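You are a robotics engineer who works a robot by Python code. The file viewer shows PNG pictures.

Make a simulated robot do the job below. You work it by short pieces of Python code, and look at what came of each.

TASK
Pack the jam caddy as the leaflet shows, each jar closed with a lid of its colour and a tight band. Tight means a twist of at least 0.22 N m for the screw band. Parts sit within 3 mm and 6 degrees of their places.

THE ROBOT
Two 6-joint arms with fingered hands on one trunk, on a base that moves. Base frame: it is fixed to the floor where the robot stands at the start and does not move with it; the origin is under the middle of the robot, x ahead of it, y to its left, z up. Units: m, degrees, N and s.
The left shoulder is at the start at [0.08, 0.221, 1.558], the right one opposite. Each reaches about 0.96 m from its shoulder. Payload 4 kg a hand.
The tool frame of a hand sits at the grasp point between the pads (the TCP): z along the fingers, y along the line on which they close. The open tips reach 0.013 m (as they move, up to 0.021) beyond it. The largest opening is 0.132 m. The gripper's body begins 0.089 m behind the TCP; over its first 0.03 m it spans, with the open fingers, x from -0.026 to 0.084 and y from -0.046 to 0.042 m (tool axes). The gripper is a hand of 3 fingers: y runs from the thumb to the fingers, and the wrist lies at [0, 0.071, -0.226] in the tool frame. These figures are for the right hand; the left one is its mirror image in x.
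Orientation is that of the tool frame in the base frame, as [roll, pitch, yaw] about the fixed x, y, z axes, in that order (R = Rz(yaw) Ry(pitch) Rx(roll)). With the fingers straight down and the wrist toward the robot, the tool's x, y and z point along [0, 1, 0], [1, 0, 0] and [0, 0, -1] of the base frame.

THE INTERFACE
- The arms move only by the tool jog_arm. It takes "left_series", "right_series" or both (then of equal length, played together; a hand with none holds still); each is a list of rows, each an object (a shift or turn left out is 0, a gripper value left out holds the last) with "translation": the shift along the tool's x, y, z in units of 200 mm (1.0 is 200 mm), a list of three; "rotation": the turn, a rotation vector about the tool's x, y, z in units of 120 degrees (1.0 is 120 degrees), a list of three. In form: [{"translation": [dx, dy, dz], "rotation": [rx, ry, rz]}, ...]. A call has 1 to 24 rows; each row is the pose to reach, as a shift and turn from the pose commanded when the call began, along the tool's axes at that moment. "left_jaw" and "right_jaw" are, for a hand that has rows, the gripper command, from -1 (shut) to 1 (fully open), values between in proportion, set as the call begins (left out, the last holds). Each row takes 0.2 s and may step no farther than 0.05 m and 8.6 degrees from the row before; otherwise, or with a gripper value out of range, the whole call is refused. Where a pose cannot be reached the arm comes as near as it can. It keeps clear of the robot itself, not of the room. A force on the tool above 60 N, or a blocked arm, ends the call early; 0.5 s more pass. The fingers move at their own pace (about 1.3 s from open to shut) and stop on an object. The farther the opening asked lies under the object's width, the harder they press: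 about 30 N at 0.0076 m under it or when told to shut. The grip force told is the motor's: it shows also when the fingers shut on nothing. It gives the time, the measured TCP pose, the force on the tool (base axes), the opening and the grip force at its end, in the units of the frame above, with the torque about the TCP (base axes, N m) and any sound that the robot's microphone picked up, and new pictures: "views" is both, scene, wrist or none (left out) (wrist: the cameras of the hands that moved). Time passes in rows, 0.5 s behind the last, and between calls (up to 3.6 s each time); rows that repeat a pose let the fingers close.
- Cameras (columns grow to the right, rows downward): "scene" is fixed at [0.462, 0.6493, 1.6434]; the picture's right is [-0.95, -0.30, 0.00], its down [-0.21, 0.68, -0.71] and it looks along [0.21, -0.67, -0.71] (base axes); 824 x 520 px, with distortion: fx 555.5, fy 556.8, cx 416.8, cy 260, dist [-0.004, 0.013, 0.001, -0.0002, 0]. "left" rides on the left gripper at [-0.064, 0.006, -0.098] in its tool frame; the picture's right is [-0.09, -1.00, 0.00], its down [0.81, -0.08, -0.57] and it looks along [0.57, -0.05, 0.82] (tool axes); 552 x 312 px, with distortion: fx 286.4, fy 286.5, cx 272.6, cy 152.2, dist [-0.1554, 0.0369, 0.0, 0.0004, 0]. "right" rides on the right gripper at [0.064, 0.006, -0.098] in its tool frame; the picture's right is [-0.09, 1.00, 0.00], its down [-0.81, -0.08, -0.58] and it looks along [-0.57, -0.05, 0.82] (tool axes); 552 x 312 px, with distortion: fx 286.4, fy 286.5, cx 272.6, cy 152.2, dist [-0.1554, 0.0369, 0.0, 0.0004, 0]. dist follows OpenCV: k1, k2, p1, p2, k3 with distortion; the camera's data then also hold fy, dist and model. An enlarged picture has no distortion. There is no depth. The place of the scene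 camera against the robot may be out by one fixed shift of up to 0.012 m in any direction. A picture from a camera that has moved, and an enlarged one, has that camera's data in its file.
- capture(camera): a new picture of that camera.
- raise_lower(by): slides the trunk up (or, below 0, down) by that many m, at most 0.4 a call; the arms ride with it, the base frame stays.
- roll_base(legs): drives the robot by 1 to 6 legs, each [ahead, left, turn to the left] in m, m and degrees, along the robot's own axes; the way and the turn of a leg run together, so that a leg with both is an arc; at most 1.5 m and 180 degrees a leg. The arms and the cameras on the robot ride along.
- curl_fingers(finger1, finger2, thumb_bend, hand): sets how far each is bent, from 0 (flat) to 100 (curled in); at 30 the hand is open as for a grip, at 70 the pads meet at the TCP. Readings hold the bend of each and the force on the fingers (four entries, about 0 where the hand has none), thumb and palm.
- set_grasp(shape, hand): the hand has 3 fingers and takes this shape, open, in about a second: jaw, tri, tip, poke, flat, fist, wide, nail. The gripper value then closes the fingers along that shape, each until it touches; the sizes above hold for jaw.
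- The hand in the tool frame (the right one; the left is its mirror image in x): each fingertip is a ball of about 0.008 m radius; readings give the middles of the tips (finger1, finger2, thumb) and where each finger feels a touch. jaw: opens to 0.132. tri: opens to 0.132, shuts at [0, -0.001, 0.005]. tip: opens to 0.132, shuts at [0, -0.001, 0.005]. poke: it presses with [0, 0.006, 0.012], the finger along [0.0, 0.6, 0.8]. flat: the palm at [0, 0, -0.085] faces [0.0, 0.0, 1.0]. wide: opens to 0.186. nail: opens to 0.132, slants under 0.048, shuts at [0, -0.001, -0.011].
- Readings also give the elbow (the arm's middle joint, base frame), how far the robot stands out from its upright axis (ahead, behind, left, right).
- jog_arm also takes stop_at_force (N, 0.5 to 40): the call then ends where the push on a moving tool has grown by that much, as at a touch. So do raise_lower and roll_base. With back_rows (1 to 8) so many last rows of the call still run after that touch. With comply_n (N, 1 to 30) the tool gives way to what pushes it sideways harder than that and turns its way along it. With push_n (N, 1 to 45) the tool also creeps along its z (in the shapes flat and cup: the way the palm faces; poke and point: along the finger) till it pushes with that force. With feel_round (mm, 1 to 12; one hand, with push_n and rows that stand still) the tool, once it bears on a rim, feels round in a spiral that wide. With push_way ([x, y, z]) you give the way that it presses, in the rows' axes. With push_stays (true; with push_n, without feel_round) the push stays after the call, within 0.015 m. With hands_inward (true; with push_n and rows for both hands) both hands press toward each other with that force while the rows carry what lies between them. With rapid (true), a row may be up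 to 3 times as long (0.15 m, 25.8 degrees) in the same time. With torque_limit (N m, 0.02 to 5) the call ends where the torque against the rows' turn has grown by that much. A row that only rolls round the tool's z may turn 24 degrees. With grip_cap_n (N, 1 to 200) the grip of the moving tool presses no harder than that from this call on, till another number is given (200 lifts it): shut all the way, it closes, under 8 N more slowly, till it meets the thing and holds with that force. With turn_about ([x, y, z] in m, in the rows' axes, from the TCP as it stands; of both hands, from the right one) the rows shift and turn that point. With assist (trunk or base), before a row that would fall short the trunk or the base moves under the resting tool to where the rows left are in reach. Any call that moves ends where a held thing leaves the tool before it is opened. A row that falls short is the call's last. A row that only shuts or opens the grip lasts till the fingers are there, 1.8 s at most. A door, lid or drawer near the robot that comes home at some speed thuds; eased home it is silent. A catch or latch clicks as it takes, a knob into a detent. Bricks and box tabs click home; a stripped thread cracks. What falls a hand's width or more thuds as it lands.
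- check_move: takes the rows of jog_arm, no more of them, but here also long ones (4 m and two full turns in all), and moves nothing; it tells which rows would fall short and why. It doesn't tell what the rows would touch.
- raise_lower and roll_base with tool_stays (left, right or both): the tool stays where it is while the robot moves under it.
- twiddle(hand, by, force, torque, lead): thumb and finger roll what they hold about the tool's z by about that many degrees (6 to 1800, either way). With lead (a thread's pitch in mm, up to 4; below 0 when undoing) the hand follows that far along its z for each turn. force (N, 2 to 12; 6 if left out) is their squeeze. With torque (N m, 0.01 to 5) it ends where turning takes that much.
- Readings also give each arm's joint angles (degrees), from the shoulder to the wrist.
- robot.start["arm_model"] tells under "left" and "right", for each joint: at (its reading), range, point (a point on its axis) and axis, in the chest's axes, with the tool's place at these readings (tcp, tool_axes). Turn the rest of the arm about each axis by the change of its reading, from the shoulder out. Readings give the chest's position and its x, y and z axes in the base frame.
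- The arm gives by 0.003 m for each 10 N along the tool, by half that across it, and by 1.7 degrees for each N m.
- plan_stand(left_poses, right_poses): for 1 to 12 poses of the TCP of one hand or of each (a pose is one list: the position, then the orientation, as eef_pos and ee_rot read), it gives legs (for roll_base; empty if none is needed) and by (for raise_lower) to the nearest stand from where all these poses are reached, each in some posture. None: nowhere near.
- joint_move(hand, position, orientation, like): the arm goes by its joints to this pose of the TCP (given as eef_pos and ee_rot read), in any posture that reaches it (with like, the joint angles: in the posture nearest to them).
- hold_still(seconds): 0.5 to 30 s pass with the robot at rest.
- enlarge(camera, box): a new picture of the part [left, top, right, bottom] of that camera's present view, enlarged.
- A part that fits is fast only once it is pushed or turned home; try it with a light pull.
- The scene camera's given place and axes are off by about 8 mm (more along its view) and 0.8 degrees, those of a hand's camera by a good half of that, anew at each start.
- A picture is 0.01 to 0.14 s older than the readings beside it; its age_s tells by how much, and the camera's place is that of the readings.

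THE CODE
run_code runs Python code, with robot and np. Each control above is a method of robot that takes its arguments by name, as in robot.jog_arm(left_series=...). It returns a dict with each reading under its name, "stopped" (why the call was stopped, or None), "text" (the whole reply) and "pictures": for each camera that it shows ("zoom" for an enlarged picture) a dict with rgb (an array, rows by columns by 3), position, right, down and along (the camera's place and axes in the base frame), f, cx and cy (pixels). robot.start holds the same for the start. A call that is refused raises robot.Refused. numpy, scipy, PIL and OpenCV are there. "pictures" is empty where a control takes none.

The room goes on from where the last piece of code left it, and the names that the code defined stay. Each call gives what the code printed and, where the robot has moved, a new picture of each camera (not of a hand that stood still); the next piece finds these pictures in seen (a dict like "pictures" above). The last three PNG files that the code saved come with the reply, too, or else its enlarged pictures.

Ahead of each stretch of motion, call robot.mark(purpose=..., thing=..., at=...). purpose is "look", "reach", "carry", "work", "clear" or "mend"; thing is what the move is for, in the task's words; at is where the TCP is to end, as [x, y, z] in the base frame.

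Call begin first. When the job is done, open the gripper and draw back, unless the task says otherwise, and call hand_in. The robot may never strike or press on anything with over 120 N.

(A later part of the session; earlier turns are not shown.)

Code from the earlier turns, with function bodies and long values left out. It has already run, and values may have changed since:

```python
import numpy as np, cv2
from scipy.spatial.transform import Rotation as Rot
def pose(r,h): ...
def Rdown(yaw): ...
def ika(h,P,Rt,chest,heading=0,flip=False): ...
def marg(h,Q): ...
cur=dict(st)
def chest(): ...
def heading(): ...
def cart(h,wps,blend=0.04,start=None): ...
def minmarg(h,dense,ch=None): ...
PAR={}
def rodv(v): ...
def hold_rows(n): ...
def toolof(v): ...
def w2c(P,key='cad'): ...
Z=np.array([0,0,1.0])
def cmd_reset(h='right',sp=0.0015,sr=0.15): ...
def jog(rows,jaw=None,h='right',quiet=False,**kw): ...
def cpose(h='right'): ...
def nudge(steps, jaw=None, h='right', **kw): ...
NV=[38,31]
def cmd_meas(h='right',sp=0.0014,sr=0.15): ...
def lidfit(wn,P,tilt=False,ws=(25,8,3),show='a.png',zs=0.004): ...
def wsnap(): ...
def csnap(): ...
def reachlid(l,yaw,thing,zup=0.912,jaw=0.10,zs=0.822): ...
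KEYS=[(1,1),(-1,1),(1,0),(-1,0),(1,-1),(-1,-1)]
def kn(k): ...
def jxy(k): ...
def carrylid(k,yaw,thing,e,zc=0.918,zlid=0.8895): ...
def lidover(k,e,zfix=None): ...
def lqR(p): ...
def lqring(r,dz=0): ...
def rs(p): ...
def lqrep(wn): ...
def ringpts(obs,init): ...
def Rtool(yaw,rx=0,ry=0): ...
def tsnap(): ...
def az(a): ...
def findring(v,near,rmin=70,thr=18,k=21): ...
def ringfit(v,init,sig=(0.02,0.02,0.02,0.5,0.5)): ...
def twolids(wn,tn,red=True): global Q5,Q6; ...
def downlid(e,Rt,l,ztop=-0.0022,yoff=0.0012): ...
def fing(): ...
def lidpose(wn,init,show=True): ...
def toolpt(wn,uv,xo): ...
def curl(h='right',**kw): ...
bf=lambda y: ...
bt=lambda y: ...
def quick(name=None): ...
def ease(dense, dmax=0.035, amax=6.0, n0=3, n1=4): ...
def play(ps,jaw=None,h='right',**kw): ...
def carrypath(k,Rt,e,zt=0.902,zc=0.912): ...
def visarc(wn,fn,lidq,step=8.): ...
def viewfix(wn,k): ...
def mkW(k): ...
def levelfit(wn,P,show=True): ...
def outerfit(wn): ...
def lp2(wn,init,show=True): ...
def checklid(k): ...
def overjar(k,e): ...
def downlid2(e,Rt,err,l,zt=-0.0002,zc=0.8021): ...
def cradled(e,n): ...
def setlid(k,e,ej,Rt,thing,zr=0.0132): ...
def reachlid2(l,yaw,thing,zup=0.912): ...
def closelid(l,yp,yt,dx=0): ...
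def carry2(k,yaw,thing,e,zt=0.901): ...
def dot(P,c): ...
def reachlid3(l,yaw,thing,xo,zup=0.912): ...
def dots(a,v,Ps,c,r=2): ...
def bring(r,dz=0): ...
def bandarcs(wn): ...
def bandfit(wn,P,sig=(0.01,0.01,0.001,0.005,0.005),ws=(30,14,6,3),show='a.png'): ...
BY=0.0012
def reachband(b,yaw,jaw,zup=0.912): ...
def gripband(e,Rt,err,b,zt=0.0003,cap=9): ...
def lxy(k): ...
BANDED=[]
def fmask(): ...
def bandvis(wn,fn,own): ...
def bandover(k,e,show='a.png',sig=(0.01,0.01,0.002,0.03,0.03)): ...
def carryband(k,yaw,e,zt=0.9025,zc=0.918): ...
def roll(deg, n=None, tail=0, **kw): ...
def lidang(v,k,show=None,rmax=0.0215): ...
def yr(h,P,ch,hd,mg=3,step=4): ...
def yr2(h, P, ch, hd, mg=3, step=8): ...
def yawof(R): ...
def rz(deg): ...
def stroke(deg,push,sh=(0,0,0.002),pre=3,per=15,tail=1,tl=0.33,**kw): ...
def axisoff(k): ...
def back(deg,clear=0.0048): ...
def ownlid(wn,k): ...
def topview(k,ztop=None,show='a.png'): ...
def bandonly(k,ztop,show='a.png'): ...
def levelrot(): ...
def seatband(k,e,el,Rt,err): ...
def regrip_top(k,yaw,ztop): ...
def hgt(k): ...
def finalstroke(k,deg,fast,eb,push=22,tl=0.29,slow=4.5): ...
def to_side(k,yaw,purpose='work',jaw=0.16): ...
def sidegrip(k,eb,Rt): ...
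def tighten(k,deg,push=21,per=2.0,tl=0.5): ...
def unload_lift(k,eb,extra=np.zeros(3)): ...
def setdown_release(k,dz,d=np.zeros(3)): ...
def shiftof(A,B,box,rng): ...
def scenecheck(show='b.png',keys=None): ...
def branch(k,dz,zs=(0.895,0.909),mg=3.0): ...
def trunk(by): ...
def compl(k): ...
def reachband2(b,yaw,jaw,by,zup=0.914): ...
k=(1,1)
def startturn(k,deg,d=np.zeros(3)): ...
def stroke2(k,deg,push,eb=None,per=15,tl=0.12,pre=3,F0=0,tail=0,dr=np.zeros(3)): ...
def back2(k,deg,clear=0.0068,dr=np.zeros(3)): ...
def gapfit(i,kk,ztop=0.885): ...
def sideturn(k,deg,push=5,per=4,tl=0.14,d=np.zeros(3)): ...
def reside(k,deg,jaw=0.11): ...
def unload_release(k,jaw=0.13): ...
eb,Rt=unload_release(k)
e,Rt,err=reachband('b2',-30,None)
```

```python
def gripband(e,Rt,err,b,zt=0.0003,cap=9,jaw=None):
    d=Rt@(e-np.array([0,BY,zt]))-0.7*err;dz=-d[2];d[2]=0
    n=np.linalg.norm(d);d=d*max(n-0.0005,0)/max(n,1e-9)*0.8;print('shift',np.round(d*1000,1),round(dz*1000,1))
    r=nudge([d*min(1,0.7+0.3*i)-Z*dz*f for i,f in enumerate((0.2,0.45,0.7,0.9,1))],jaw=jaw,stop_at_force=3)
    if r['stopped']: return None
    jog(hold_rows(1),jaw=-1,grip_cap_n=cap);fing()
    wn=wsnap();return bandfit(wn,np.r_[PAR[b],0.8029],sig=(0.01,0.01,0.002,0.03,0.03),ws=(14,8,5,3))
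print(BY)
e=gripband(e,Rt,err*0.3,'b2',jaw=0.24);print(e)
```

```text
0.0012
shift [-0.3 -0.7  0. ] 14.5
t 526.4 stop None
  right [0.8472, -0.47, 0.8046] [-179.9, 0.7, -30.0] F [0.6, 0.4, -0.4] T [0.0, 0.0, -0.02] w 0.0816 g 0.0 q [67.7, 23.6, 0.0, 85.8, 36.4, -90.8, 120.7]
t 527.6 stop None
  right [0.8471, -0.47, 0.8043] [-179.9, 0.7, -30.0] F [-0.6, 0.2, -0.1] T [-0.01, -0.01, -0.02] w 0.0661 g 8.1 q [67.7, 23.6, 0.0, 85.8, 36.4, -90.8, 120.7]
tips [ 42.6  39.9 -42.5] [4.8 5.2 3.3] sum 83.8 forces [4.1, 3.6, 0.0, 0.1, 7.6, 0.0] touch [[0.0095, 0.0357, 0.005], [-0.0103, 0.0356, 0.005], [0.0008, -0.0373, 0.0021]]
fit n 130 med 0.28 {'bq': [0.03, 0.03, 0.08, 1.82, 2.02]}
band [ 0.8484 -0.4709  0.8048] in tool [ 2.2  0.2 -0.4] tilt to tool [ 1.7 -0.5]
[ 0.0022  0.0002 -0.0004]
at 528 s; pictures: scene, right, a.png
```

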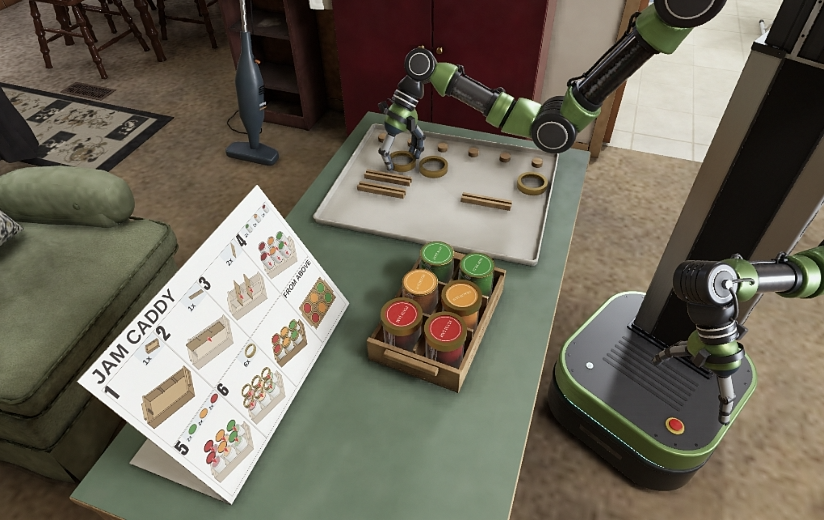

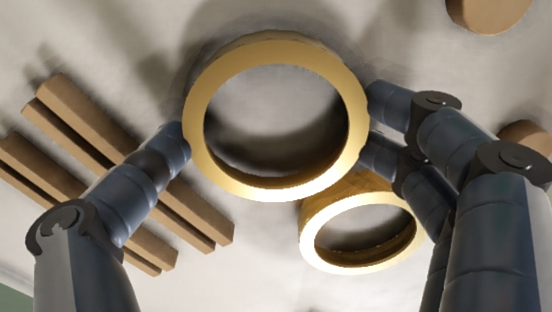

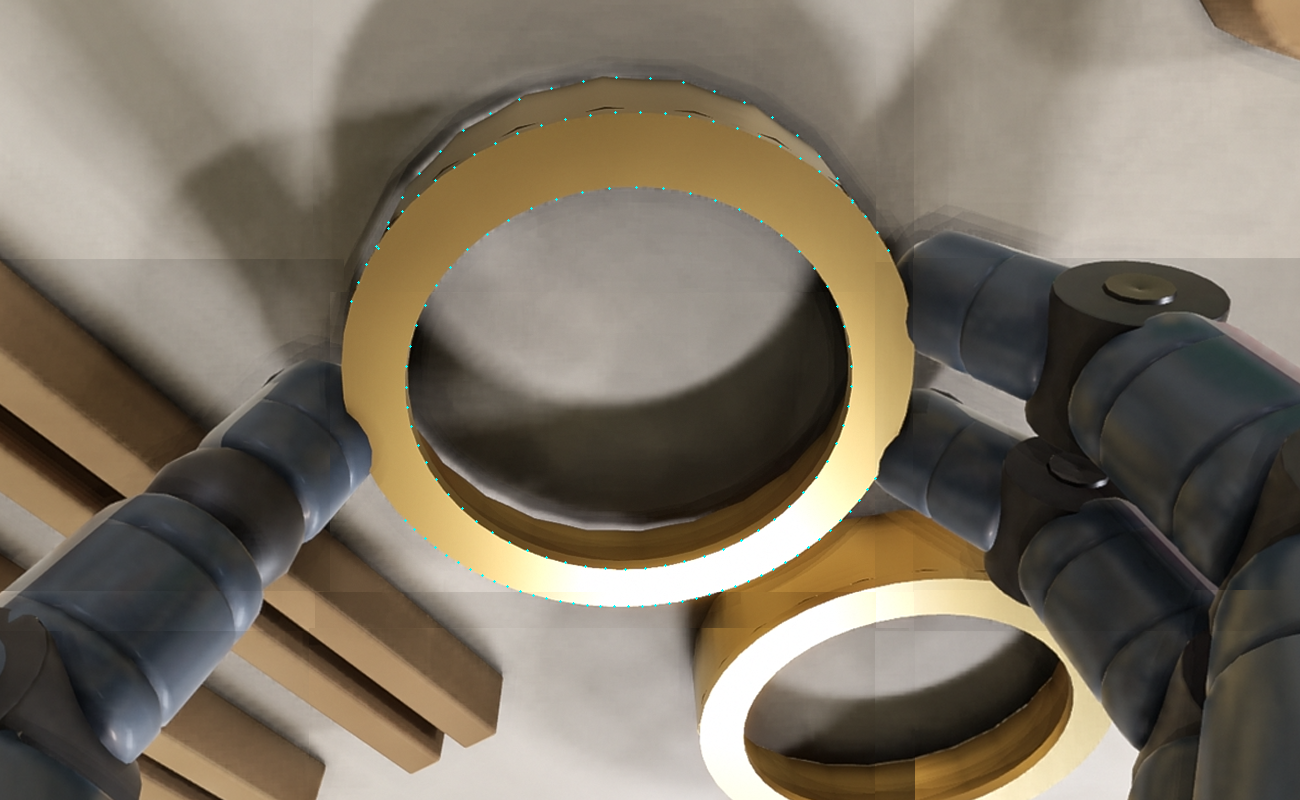

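```python
def bandn():
    wn='WR%d'%NV[0];return toolof(wn)[1].T@rodv(np.r_[PAR['bq'][3:],0])[:,2]
def carryband2(k,yaw,e,n,zt=0.9025,zc=0.922):
    R1=Rdown(yaw);v=R1@n;ax=np.cross(v,Z);Rt=Rot.from_rotvec(ax).as_matrix()@R1
    P0,R0=cpose();Pt=np.r_[lxy(k)-(Rt@np.r_[e[:2],0])[:2],zt]
    w=([] if P0[2]>0.91 else [(np.r_[P0[:2],zc],R0)])+[(np.r_[Pt[:2],zc],Rt),(Pt,Rt)]
    dense=cart('right',w,blend=0.015,start=(P0,R0));m=minmarg('right',dense);print('margin',m);assert m>2
    robot.mark(purpose='carry',thing='screw band',at=[float(x) for x in np.r_[Pt[:2],0.89]])
    play(ease(dense,dmax=0.042,amax=7,n0=2,n1=4));fing()
    return bandover(k,e)
k=(1,0);nb=bandn();print(nb)
robot.mark(purpose='carry',thing='screw band',at=[float(x) for x in np.r_[lxy(k),0.89]])
trunk(0.14);print(np.round(cpose()[0],4),np.round(pose(cur,'right')[0],4))
e,el,Rt,err=carryband2(k,52,e,nb)
```

```text
[-0.0082  0.0295 -0.9995]
t 529.7 stop None
  right [0.8471, -0.4698, 0.944] [-179.9, 0.7, -30.0] F [0.2, 0.7, -0.3] T [0.01, -0.01, -0.03] w 0.066 g 9.1 q [67.7, 23.6, 0.0, 85.9, 36.4, -90.9, 120.7]
chest [ 0.0638 -0.4416  1.4205]
[ 0.8472 -0.4698  0.9447] [ 0.8471 -0.4698  0.944 ]
margin 14.225862774250302
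t 533.3 stop None
  right [0.6562, -0.0077, 0.903] [178.5, 0.8, 51.9] F [0.7, 0.2, 0.4] T [-0.03, 0.01, -0.01] w 0.0657 g 9.7 q [15.5, 36.2, 0.0, 59.0, 38.6, -98.3, 88.9]
tips [ 42.6  39.9 -42.5] [4.8 5.2 3.3] sum 83.8 forces [4.6, 4.2, 0.1, 0.0, 8.6, 0.0] touch [[0.0085, 0.0346, 0.0045], [-0.0108, 0.0341, 0.0051], [0.0014, -0.0379, 0.0027]]
fit n 128 med 0.41 {'bq': [0.03, 0.03, 0.09, 2.16, 2.01]}
band [ 0.6583 -0.0066  0.9041] in tool [ 2.4  0.2 -0.5] tilt to tool [ 1.7 -0.4]
fit n 169 med 0.28 {}
fit n 39 med 0.25 {'wJ10': [0.08, 0.1, 0.14]}
lid in tool [ 2.7 -0.6 20.6] moved [ 0.  -0.1  0. ] lid-band [ 0.4 -0.8 21.1] band z 0.9042 cmd-actual in tool [ 0.1 -0.1  0.8]
at 533 s; pictures: scene, right, left, a.png
```

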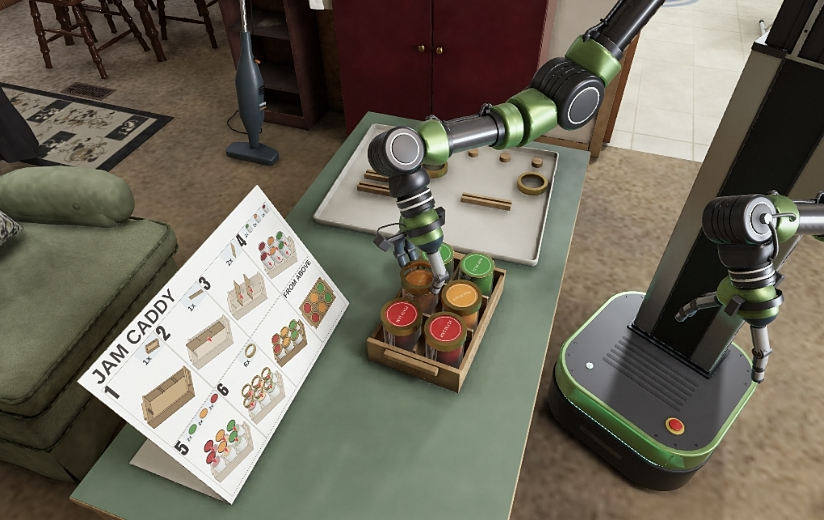

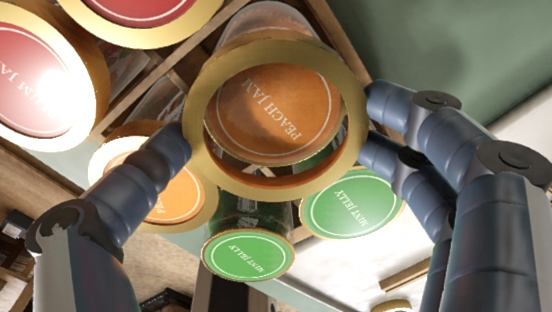

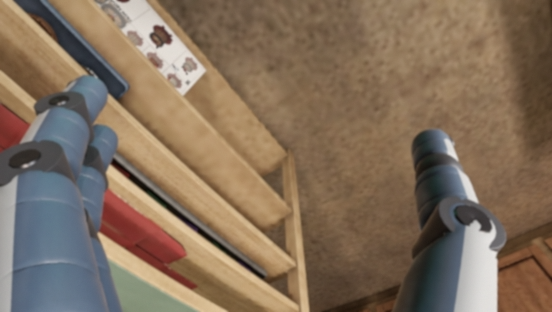

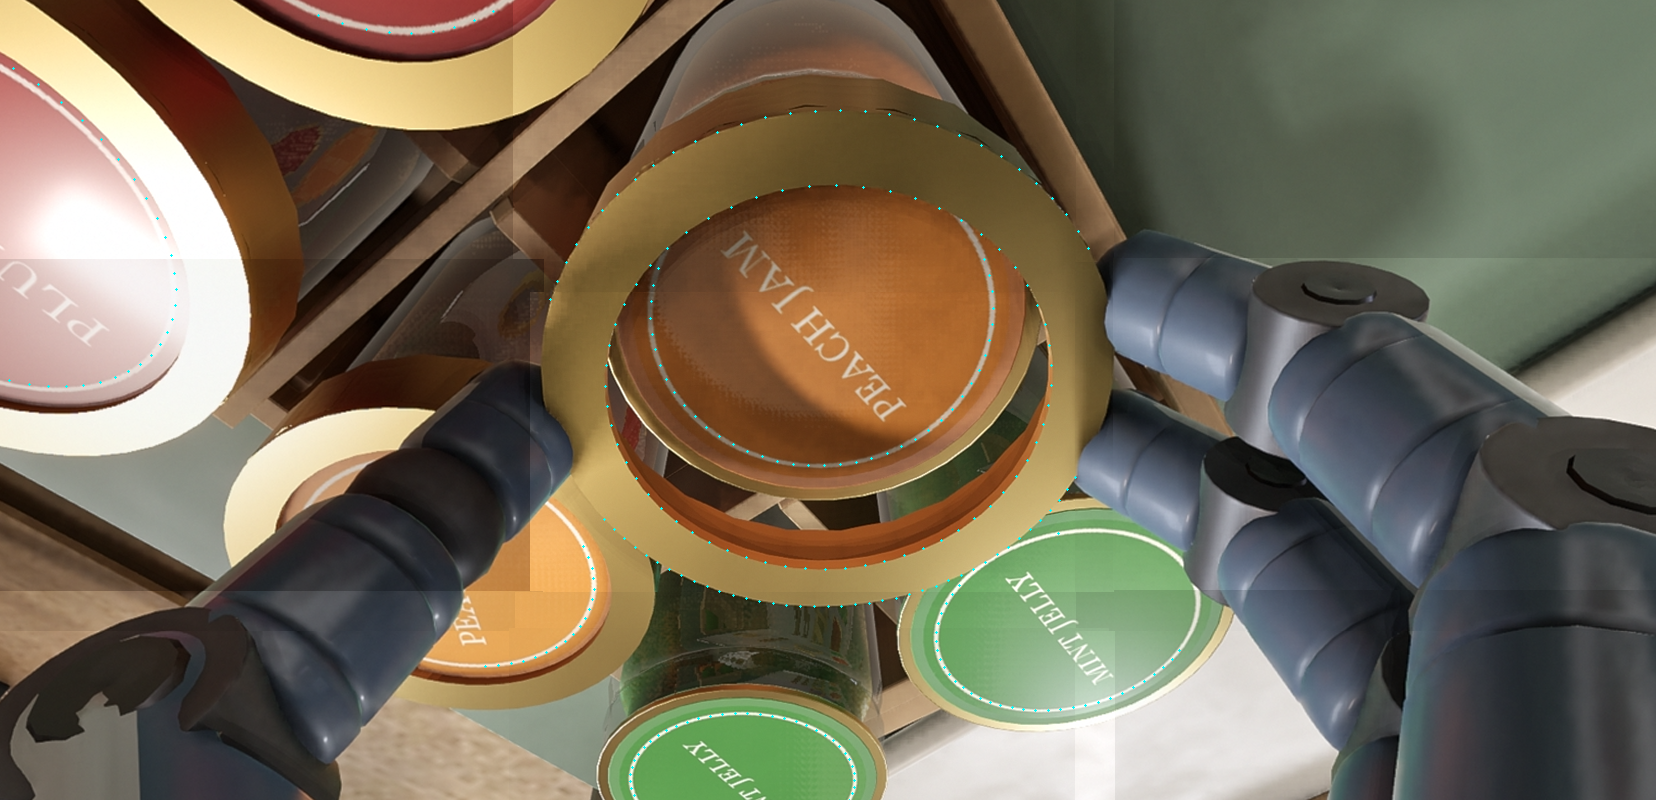

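```python
e,el,Rt,err=seatband(k,e,el,Rt,err);print(np.round(w2c(PAR['w'+kn(k)])*1000,1),np.round(w2c(PAR['bq'][:3])*1000,1),np.round(np.degrees(PAR['bq'][3:]),1))
```

```text
level by [ 0.2 -0.5  0. ]
[-0.3  0.5  0. ]
t 535.1 stop stopped in row 7 (right hand): the force on the tool changed by as much as was asked; the commanded pose now lies on the row's line, as far along as the tool got
  right [0.6576, -0.0082, 0.8897] [178.1, 0.1, 52.0] F [1.1, 1.4, 1.7] T [0.03, 0.03, 0.01] w 0.0656 g 8.6 q [15.4, 35.6, 0.0, 58.0, 38.1, -96.4, 87.5]
    ["stopped in row 7 (right hand): the force on the tool changed by as much as was asked; the commanded pose now lies on the row's line, as far along as the tool got"]
tips [ 40.2  39.9 -42.5] [4.9 5.2 3.3] sum 82.6 forces [5.0, 4.1, 0.0, 0.0, 9.3, 0.0] touch [[0.0098, 0.0373, 0.0047], [-0.0098, 0.0337, 0.0054], [0.0008, -0.0374, 0.0025]]
fit n 124 med 0.33 {'bq': [0.03, 0.03, 0.09, 2.1, 2.09]}
band [ 0.6587 -0.0065  0.8909] in tool [ 2.6  0.  -0.8] tilt to tool [ 2.  -0.3]
fit n 205 med 0.43 {}
fit n 59 med 0.45 {'wJ10': [0.04, 0.04, 0.08]}
lid in tool [2.5 0.4 7.1] moved [ 0.1 -0.   0.4] lid-band [-0.1  0.4  7.9] band z 0.8914 cmd-actual in tool [0.6 0.1 0.5]
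[ 41.3  -0.5 883.5] [ 40.8  -0.1 891.4] [ 0.2 -0.1]
at 535 s; pictures: scene, right, a.png
```

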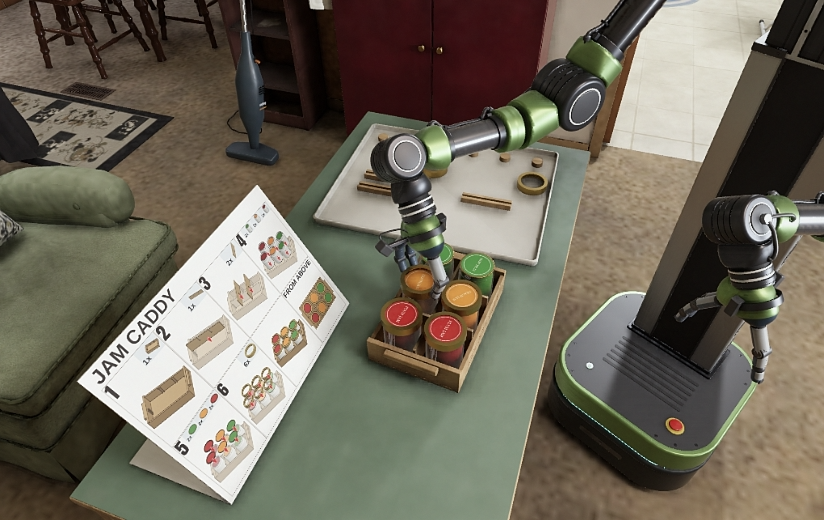

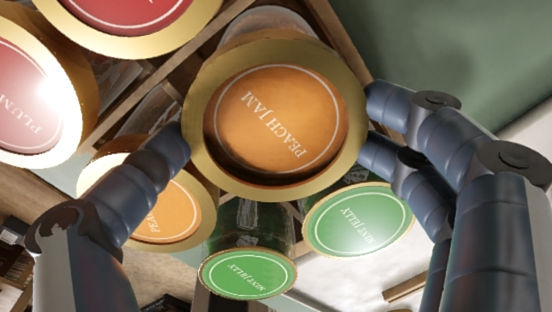

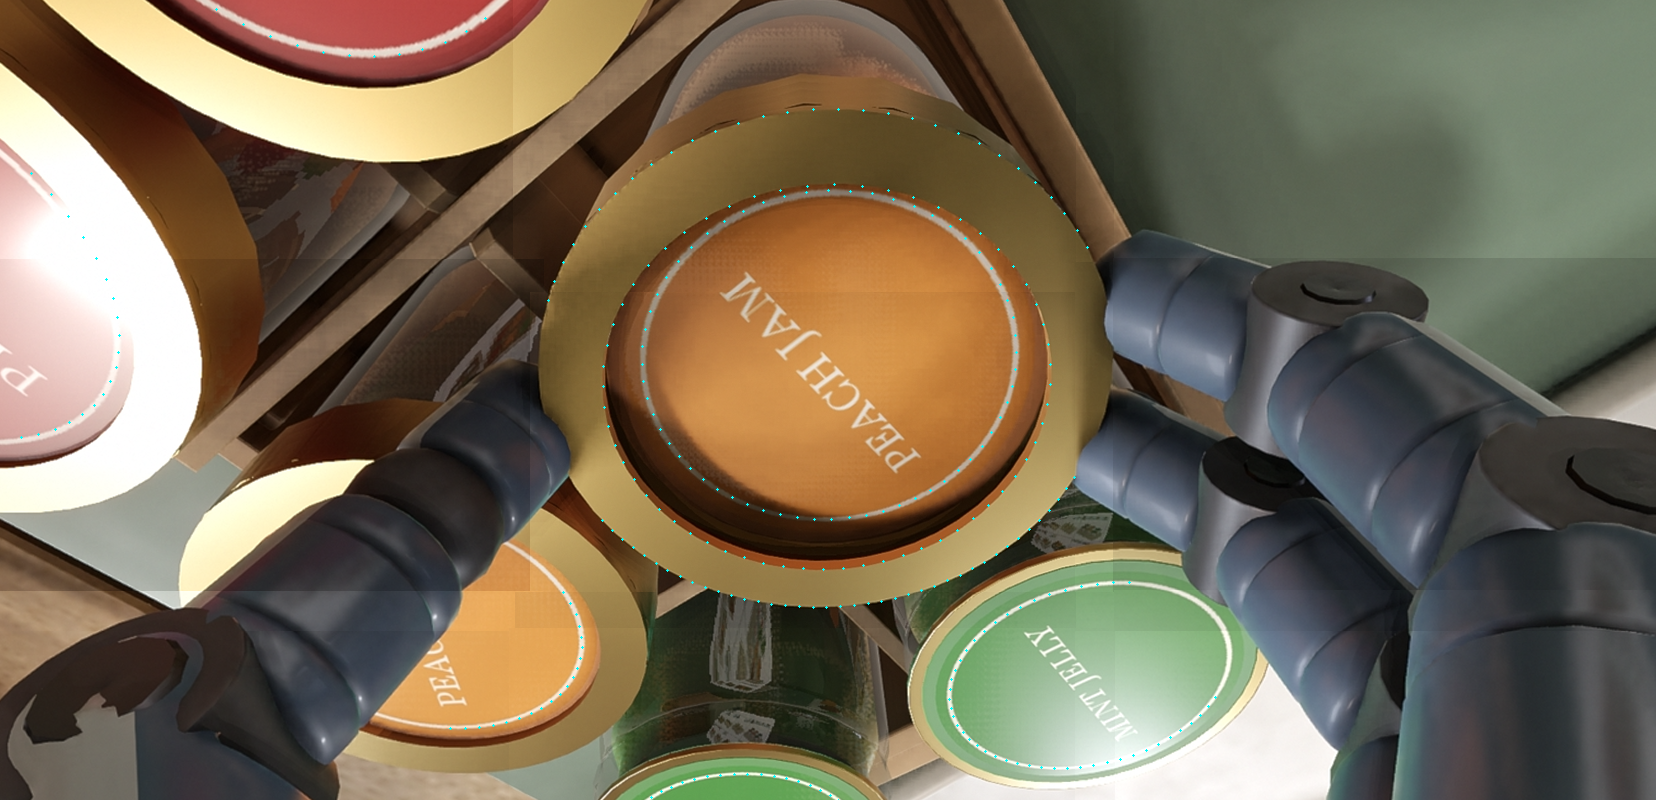

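```python
d=-(rz(-22)@Rt-Rt)@np.r_[e[:2],0];d[2]=0;print(d)
r=startturn(k,22,d);fing();TOT=22
if not r['stopped']:
    e,el,Rt,err=bandover(k,e);print(np.round(w2c(PAR['bq'][:3])*1000,1),np.round(np.degrees(PAR['bq'][3:]),1))
    print(branch(k,0,zs=(0.894,0.909),mg=2.5))
    if np.linalg.norm(np.degrees(PAR['bq'][3:]))<1.2 and PAR['bq'][2]<0.892:
        r=regrip_top(k,86,0.891);fing()
        eb,Rt=topview(k,0.891);print(eb,hgt(k))
```

```text
[-0.0006  0.0007  0.    ]
t 536.5 stop None
  right [0.6554, -0.0085, 0.8905] [178.0, 0.1, 29.9] F [2.1, 1.3, 3.5] T [0.03, 0.0, 0.03] w 0.0656 g 8.8 q [15.0, 30.6, 0.0, 66.2, 36.3, -85.2, 107.2]
tips [ 40.2  39.9 -42.5] [4.9 5.2 3.3] sum 82.6 forces [5.7, 4.6, 0.1, 0.0, 9.0, 0.0] touch [[0.01, 0.0361, 0.0048], [-0.0117, 0.0342, 0.0052], [0.0014, -0.0366, 0.0031]]
fit n 129 med 0.28 {'bq': [0.03, 0.03, 0.08, 1.88, 2.08]}
band [ 0.6573 -0.0078  0.892 ] in tool [ 2.7  0.2 -1.2] tilt to tool [ 2.1 -0.3]
fit n 174 med 0.24 {}
fit n 39 med 0.38 {'wJ10': [0.08, 0.06, 0.11]}
lid in tool [2.8 0.6 6.5] moved [-0.7 -1.6  0.3] lid-band [0.1 0.4 7.7] band z 0.8914 cmd-actual in tool [ 0.7 -0.2  0.3]
[ 40.3  -1.7 891.4] [ 0.2 -0.2]
(-28, 88, 116)
t 537.7 stop None
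  right [0.6544, -0.0088, 0.9087] [178.3, 0.0, 34.0] F [-0.1, -0.5, 0.8] T [0.02, -0.03, 0.0] w 0.0723 g 0.0 q [15.2, 31.4, 0.0, 67.9, 37.3, -89.7, 105.3]
t 539.7 stop None
  right [0.6589, -0.0085, 0.9059] [-179.9, 0.2, 85.9] F [0.4, -0.3, 0.6] T [0.0, 0.0, 0.0] w 0.0575 g 0.0 q [14.7, 45.6, 0.0, 42.4, 32.5, -112.2, 56.9]
tips [ 37.4  37.1 -37.5] [5.2 5.4 4. ] sum 74.8 forces [0.0, 0.0, 0.0, 0.1, 0.0, 0.1] touch 
fit n 125 med 0.32 {'bq': [0.03, 0.05, 0.13, 2.96, 2.27]}
band [ 0.6576 -0.0085  0.8908] in tool [-0.3 -1.9 15.7] tilt to tool [0.1 0.2]
lid (u,v) [ 40.7  -2.4 883.1] moved [-0.1 -0.3 -0.6] band over lid [-0.3  0.6  7.7] tilt [-0.3  0.2] text 82.4
[-0.0003 -0.0019  0.0157] 7.6690320487921015
at 540 s; pictures: scene, right, a.png
```

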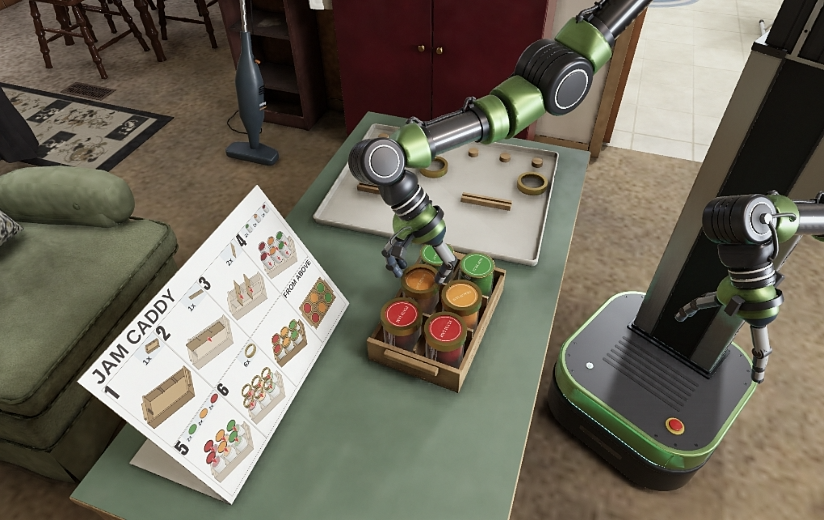

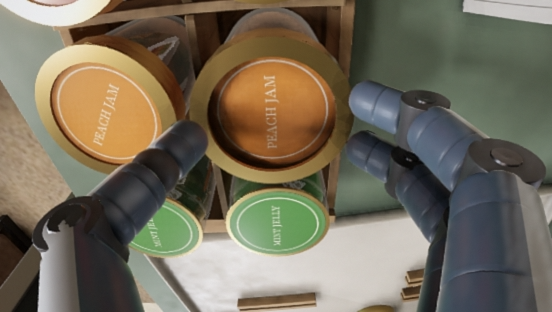

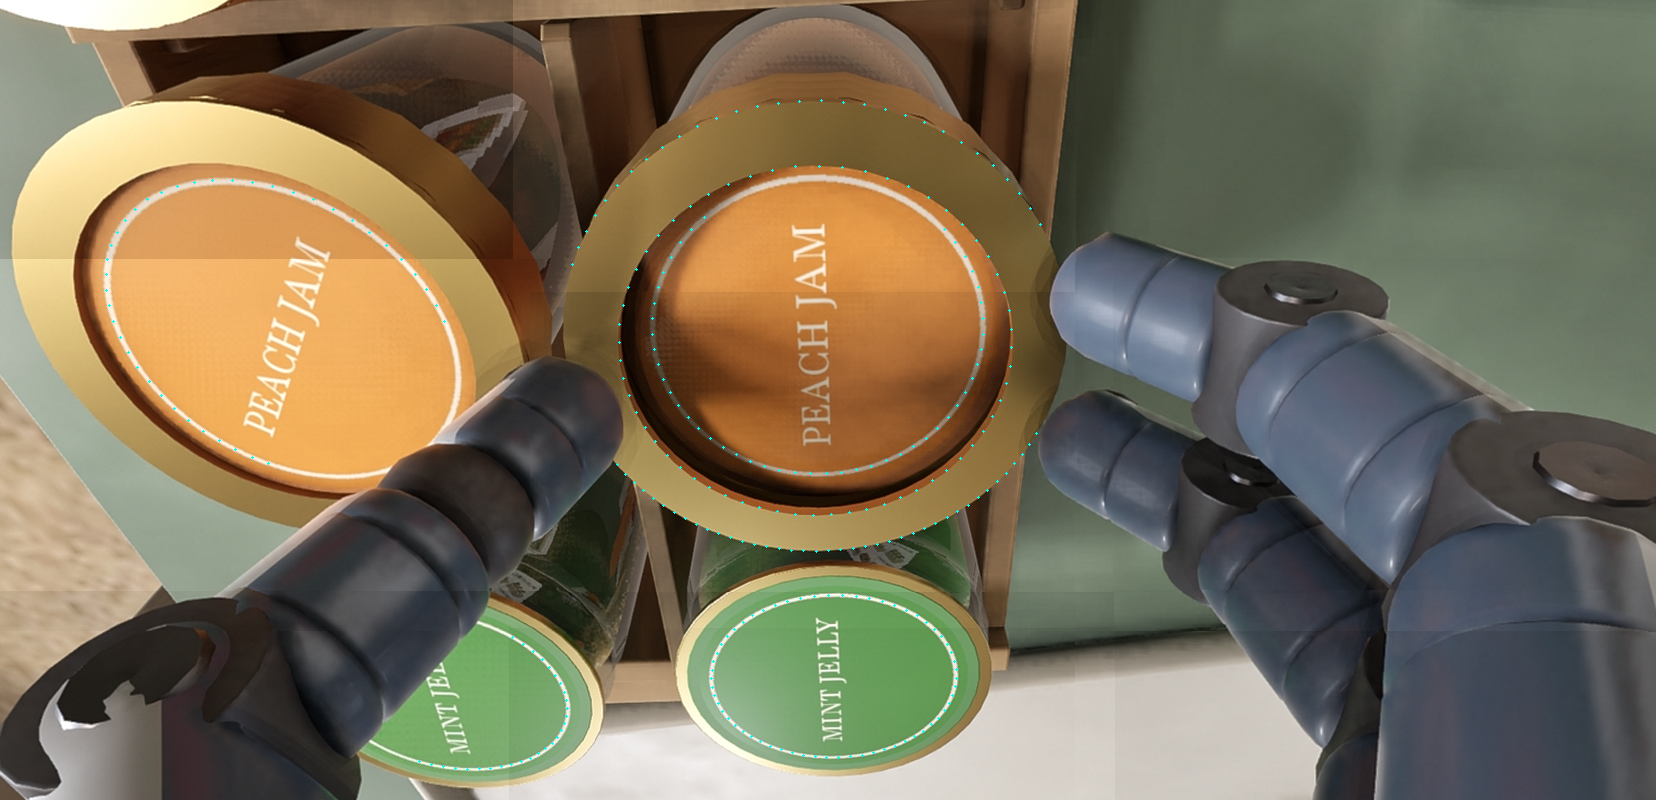

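```python
def cycle(k,deg,eb,dr=np.zeros(3),clear=0.0058):
    global TOT
    p0=PAR['bq'][:3].copy()
    r=stroke2(k,deg,7,eb,pre=2,dr=dr)
    if r['stopped']: print('STOPPED',r['stopped']);return None
    TOT+=deg;back2(k,deg,clear=clear,dr=dr);eb,Rt=topview(k)
    mv=(PAR['bq'][:3]-p0)*1000;print('TOT',TOT,'band moved',np.round(mv,2),'band (u,v)',np.round(w2c(PAR['bq'][:3])*1000,1))
    return eb if (np.linalg.norm(mv[:2])<1.0 and mv[2]<-0.9) else None
eb=cycle(k,111,eb,np.array([0.0008,0.0003,0]))
if eb is not None: eb=cycle(k,111,eb,np.array([0.0008,0.0003,0]))
```

```text
t 542.4 stop None
  right [0.6569, -0.0092, 0.8995] [-179.7, 0.1, -24.9] F [-1.6, -1.0, 5.7] T [0.05, -0.03, 0.04] w 0.0582 g 0.0 q [11.1, 22.6, 0.0, 80.0, 10.6, -63.7, 164.0]
tips [ 37.4  37.1 -37.5] [5.2 5.4 4. ] sum 74.8 forces [1.0, 1.3, 0.0, 0.0, 3.7, 0.1] touch [[0.0094, 0.0343, 0.0115], [-0.0118, 0.0343, 0.0107], [-0.0002, -0.0377, 0.0123]]
end TCP - band [-0.7 -0.7  8.7]
t 544.5 stop None
  right [0.6579, -0.0078, 0.907] [-179.9, 0.2, 86.0] F [-0.6, -0.2, 0.0] T [-0.02, 0.0, 0.01] w 0.0576 g 0.1 q [14.6, 45.2, 0.0, 43.0, 32.7, -112.6, 57.1]
fit n 120 med 0.29 {'bq': [0.03, 0.05, 0.13, 3.02, 2.33]}
band [ 0.6577 -0.0079  0.8899] in tool [ 0.5 -0.  16.9] tilt to tool [ 0.1 -0. ]
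lid (u,v) [ 40.7  -2.3 882.9] moved [ 0.   0.2 -0.3] band over lid [-0.2  1.   7. ] tilt [-0.2  0.2] text 82.3
TOT 133 band moved [ 0.13  0.6  -0.94] band (u,v) [ 40.4  -1.3 889.9]
t 547.2 stop None
  right [0.6572, -0.008, 0.9003] [179.6, -0.3, -24.8] F [1.5, 0.9, 6.1] T [-0.15, -0.01, 0.03] w 0.0577 g 0.0 q [10.9, 22.9, 0.0, 79.7, 10.2, -64.1, 164.0]
tips [ 36.3  37.1 -37.5] [4.7 5.4 4. ] sum 74.2 forces [4.7, 0.1, 0.1, 0.0, 0.8, 0.1] touch [[0.0112, 0.035, 0.0133], None, [-0.0006, -0.036, 0.012]]
end TCP - band [-0.5 -0.1 10.4]
t 549.4 stop None
  right [0.6565, -0.0082, 0.906] [-179.9, 0.1, 85.8] F [-0.6, -0.2, -0.7] T [0.01, 0.0, -0.01] w 0.0582 g 0.0 q [14.6, 44.8, 0.0, 43.7, 32.9, -112.6, 57.4]
fit n 126 med 0.26 {'bq': [0.03, 0.05, 0.12, 2.82, 2.4]}
band [ 0.6576 -0.0084  0.8881] in tool [ 0.2  1.1 18.2] tilt to tool [ 0.  -0.1]
lid (u,v) [ 40.7  -2.8 882.6] moved [-0.1 -0.5 -0.3] band over lid [-0.2  1.1  5.6] tilt [0.  0.1] text 82.1
TOT 244 band moved [-0.11 -0.48 -1.76] band (u,v) [ 40.4  -1.7 888.1]
at 549 s; pictures: scene, right, a.png
```

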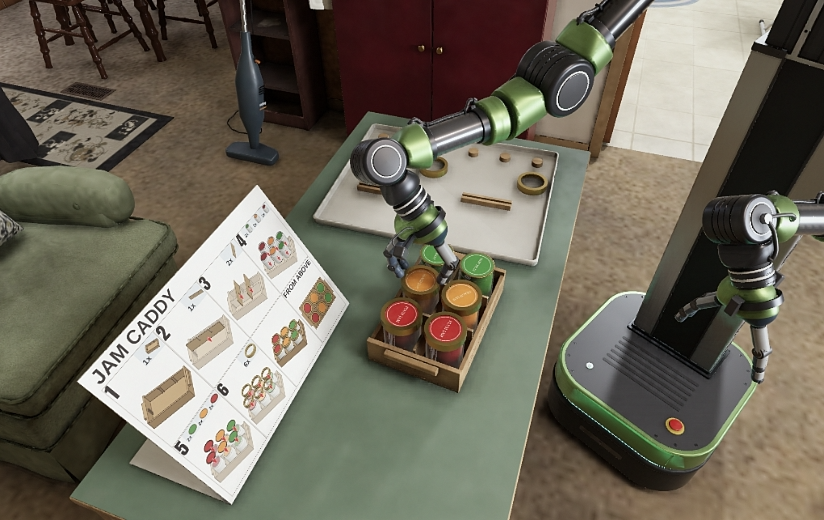

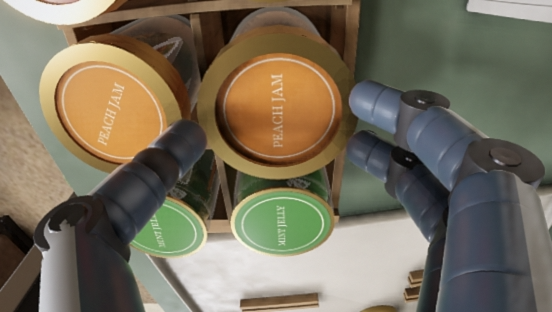

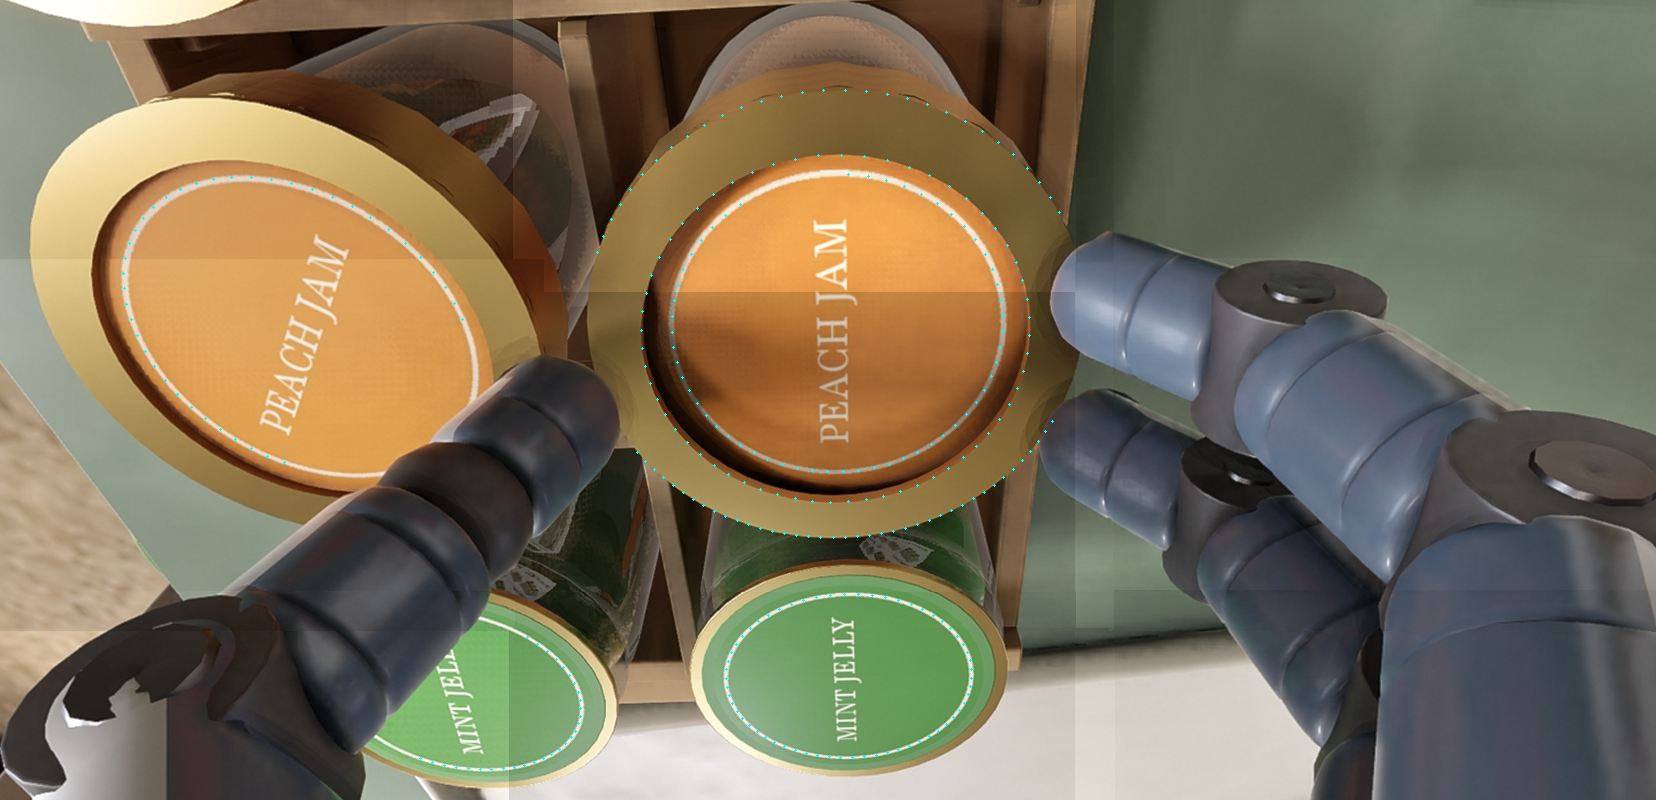

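```python
eb=cycle(k,111,eb,np.array([0.0008,0.0003,0]))
if eb is not None:
    r=stroke2(k,106,7,eb,pre=2,dr=np.array([0.0008,0.0003,0]));print(r['stopped']);TOT+=106
    eb,Rt=topview(k,0.8852);print(eb,hgt(k),TOT)
    if not r['stopped']:
        eb,Rt=to_side(k,48,jaw=0.15);print(eb,hgt(k))
```

```text
t 552.1 stop None
  right [0.6568, -0.0076, 0.8981] [-180.0, -0.1, -24.8] F [-1.0, 0.2, 6.8] T [0.01, -0.01, 0.06] w 0.058 g 0.1 q [11.0, 22.7, 0.0, 79.5, 10.5, -63.4, 163.9]
tips [ 38.6  37.1 -37.5] [6.3 5.4 4. ] sum 75.4 forces [1.7, 1.0, 0.0, 0.0, 3.7, 0.1] touch [[0.0107, 0.0344, 0.0113], [-0.0095, 0.034, 0.0113], [-0.0001, -0.0375, 0.0118]]
end TCP - band [-0.8  0.8 10. ]
t 554.3 stop None
  right [0.6577, -0.0096, 0.9033] [-180.0, 0.2, 86.0] F [-0.5, -0.7, -0.5] T [0.0, 0.01, -0.03] w 0.0574 g 0.0 q [14.6, 44.9, 0.0, 43.0, 32.5, -112.1, 56.8]
fit n 122 med 0.26 {'bq': [0.03, 0.05, 0.12, 2.79, 2.33]}
band [ 0.6576 -0.0084  0.8864] in tool [ 0.4  0.4 16.7] tilt to tool [0.1 0. ]
lid (u,v) [ 40.7  -2.1 883.3] moved [0.1 0.7 0.8] band over lid [-0.4  0.3  3.1] tilt [-0.1  0.2] text 81.9
TOT 355 band moved [-0.06 -0.06 -1.67] band (u,v) [ 40.3  -1.8 886.4]
t 557.0 stop None
  right [0.6558, -0.009, 0.8952] [-179.8, -0.1, -19.9] F [-0.1, -0.1, 4.8] T [0.0, 0.03, 0.01] w 0.0592 g 0.0 q [11.6, 22.9, 0.0, 79.0, 14.3, -64.1, 157.8]
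tips [ 38.   38.8 -37.6] [6.1 5.5 4.1] sum 76.0 forces [1.3, 1.0, 0.0, 0.0, 3.1, 0.0] touch [[0.01, 0.0351, 0.0111], [-0.0109, 0.0334, 0.011], [0.0005, -0.0377, 0.0109]]
end TCP - band [-1.8 -0.6  8.8]
None
fit n 129 med 0.24 {'bq': [0.04, 0.03, 0.1, 2.04, 2.33]}
band [ 0.6577 -0.0085  0.8851] in tool [ 0.9 -0.5 10.6] tilt to tool [-0.1  0.2]
lid (u,v) [ 40.4  -2.1 882.7] moved [-0.3  0.1 -0.6] band over lid [0.  0.2 2.3] tilt [-0.   0.2] text 81.6
[ 0.0009 -0.0005  0.0106] 2.3128211508682828 461
t 558.2 stop None
  right [0.6569, -0.008, 0.9026] [179.9, -0.1, -20.1] F [-0.4, 0.3, -0.4] T [0.01, 0.0, 0.01] w 0.0572 g 0.1 q [11.6, 23.1, 0.0, 80.0, 13.9, -65.5, 158.4]
t 560.5 stop None
  right [0.6566, -0.0081, 0.9018] [180.0, 0.1, 47.9] F [0.3, 0.6, 0.2] T [-0.02, 0.01, 0.01] w 0.0756 g 0.1 q [16.0, 35.0, 0.0, 60.5, 40.2, -95.8, 91.5]
tips [ 45.6  44.7 -47. ] [5.1 5.8 4.5] sum 92.2 forces [0.1, 0.0, 0.0, 0.1, 0.0, 0.0] touch 
fit n 130 med 0.25 {'bq': [0.04, 0.04, 0.11, 2.48, 2.34]}
band [ 0.6578 -0.0084  0.8854] in tool [ 0.   1.2 16.7] tilt to tool [ 0.2 -0.1]
lid (u,v) [ 40.6  -2.3 883.1] moved [ 0.1 -0.3  0.3] band over lid [0.1 0.6 2.3] tilt [0.2 0.2] text 81.7
[0.     0.0012 0.0167] 2.286182716145113
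at 561 s; pictures: scene, right, a.png
```

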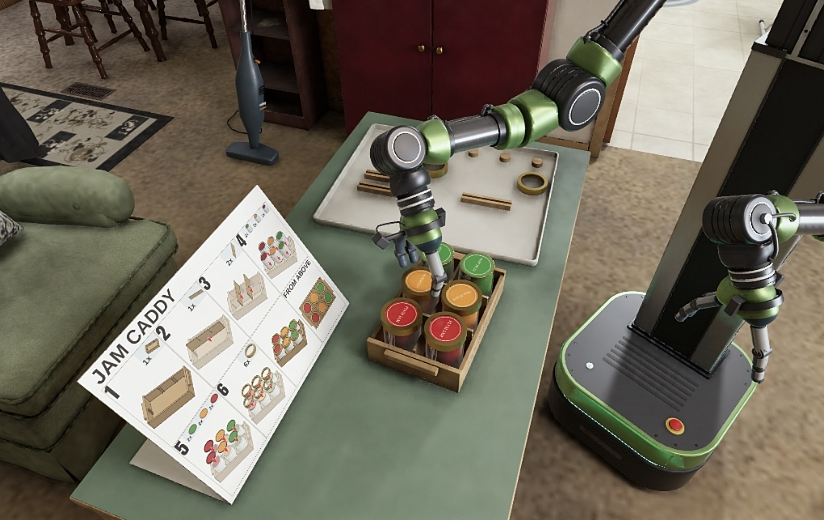

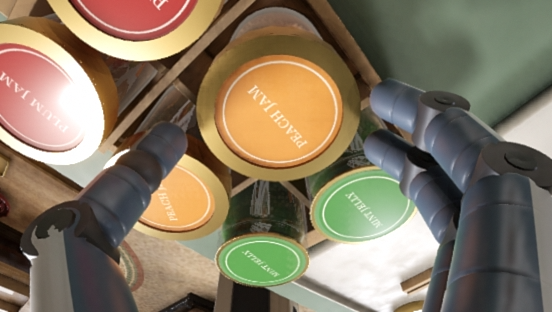

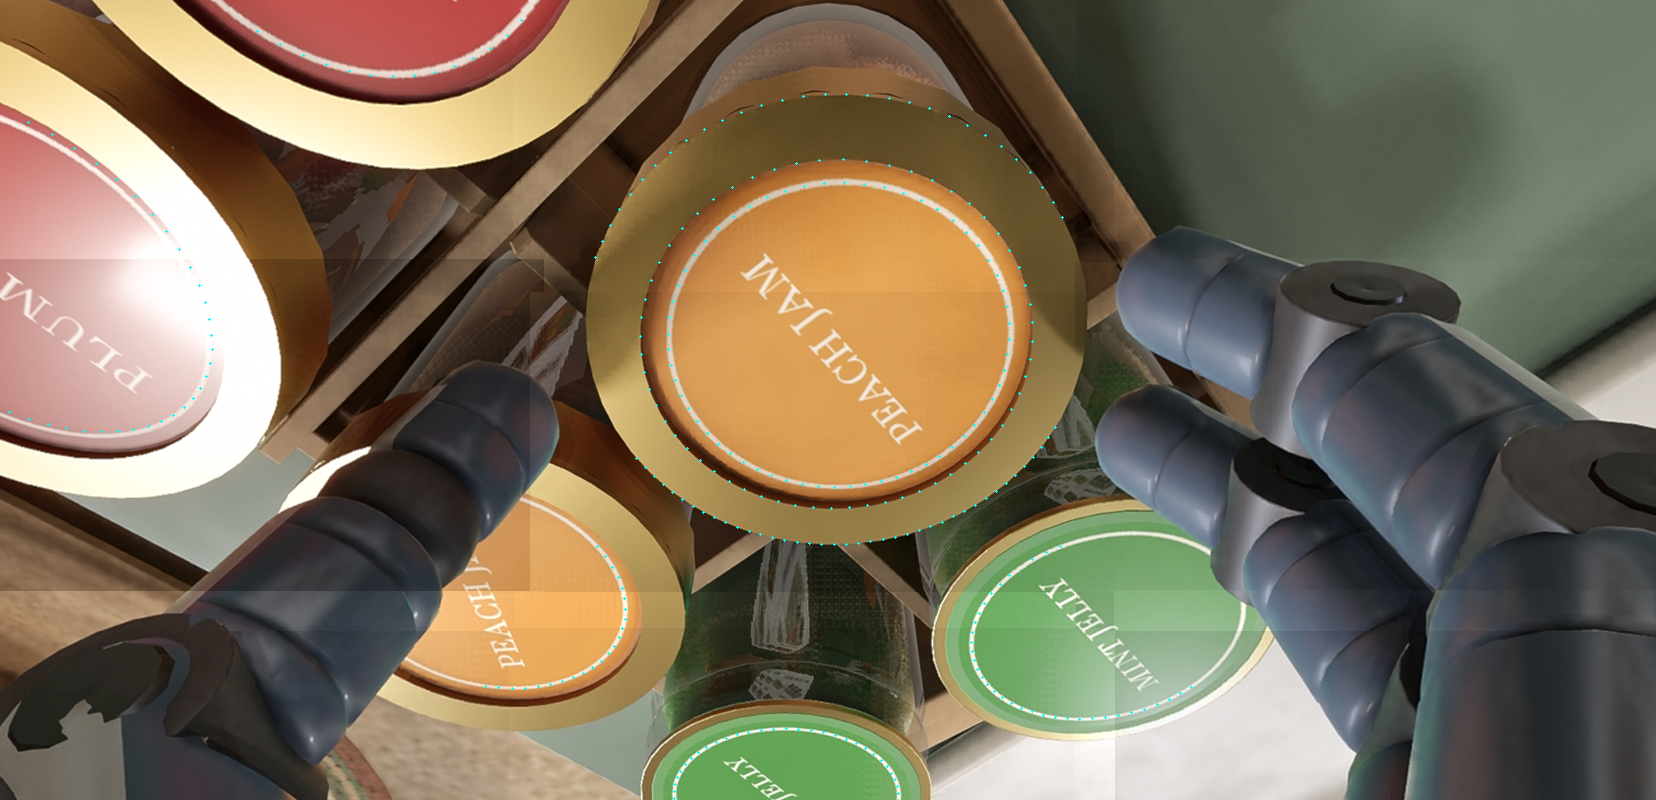

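```python
def tipclear(P,R,tips=None):
    tips=tips or [np.array([0.012,0.0456,0.005]),np.array([-0.012,0.0452,0.005]),np.array([0,-0.047,0.0045])]
    out=[]
    for t_ in tips:
        p=P+R@t_;dd={kk:round(float(np.linalg.norm(p[:2]-lxy(kk))*1000),1) for kk in KEYS if kk!=k};m=min(dd,key=dd.get);out.append((m,dd[m]))
    return out
Pq=PAR['bq'][:3]-Rt@np.array([0,0.001,0]);tc=tipclear(Pq,Rt);print(tc)
for y in (46,40,34,32,30): print(y,tipclear(PAR['bq'][:3]-Rdown(y)@np.array([0,0.001,0]),Rdown(y)))
```

```text
[((1, -1), 77.5), ((1, -1), 53.5), ((-1, 0), 49.4)]
46 [((1, -1), 76.0), ((1, -1), 52.0), ((-1, 0), 51.0)]
40 [((1, -1), 71.2), ((1, -1), 47.7), ((-1, 0), 55.8)]
34 [((1, -1), 66.4), ((1, -1), 43.7), ((1, 1), 56.4)]
32 [((1, -1), 64.7), ((1, -1), 42.4), ((1, 1), 54.8)]
30 [((1, -1), 63.1), ((1, -1), 41.3), ((1, 1), 53.3)]
at 561 s; pictures: none, as the robot has not moved
```

```python
eb,Rt=sidegrip(k,eb,Rt);print(eb,hgt(k))
if eb is not None and abs(eb[0])<0.0025 and abs(eb[1])<0.003 and abs(eb[2])<0.003:
    r=tighten(k,15);print(r['stopped']);TOT+=15
    eb,Rt=topview(k,0.8848);print(eb,hgt(k),np.round(w2c(PAR['bq'][:3])*1000,1))
```

```text
[0.1 0.  0. ] 17.4
t 562.0 stop None
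  right [0.6573, -0.0069, 0.8843] [180.0, 0.1, 47.9] F [0.3, -0.1, 0.3] T [0.01, -0.01, 0.02] w 0.0756 g 0.0 q [16.1, 35.2, 0.0, 57.2, 40.0, -93.5, 89.6]
t 563.0 stop None
  right [0.6576, -0.0083, 0.8838] [179.8, 0.1, 47.9] F [0.9, 0.0, -0.2] T [-0.07, -0.08, -0.01] w 0.0645 g 24.8 q [16.1, 35.2, 0.0, 57.2, 39.9, -93.4, 89.6]
tips [ 40.8  41.9 -40. ] [5.3 5.4 3. ] sum 81.4 forces [12.4, 13.3, 0.0, 0.1, 25.7, 0.0] touch [[0.0096, 0.0361, 0.0051], [-0.01, 0.038, 0.0046], [-0.0004, -0.0351, 0.0017]]
fit n 126 med 0.27 {'bq': [0.04, 0.03, 0.08, 1.9, 1.84]}
band [ 0.6583 -0.0093  0.8858] in tool [-0.8  1.7 -1.7] tilt to tool [ 0.9 -0.4]
lid (u,v) [ 41.6  -3.1 883.7] moved [ 0.9 -0.9  0.6] band over lid [-0.4  0.5  2.2] tilt [0.8 0.3] text 82.3
[-0.0008  0.0017 -0.0017] 2.1683839960765505
guide [0.3 2.6 0. ]
t 565.7 stop None
  right [0.657, -0.0064, 0.8814] [179.5, -0.6, 33.7] F [1.6, -1.8, 21.3] T [-0.21, -0.14, 0.34] w 0.0641 g 24.8 q [15.7, 31.8, 0.0, 62.2, 38.6, -85.0, 101.5]
tips [ 40.8  41.9 -40. ] [5.3 5.4 3. ] sum 81.4 forces [15.4, 15.0, 0.1, 0.0, 27.7, 0.0] touch [[0.0098, 0.0369, 0.005], [-0.0105, 0.0363, 0.0062], [0.0, -0.0355, 0.003]]
None
fit n 128 med 0.27 {'bq': [0.04, 0.03, 0.08, 1.8, 1.89]}
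band [ 0.6575 -0.0086  0.8852] in tool [-0.5  1.7 -3.8] tilt to tool [0.5 0.5]
lid (u,v) [ 40.7  -2.7 883.3] moved [-0.8  0.6 -0.3] band over lid [-0.4  0.7  1.9] tilt [ 0.3 -0.1] text 80.9
[-0.0005  0.0017 -0.0038] 1.886608061576367 [ 40.3  -2.  885.2]
at 566 s; pictures: scene, right, a.png
```

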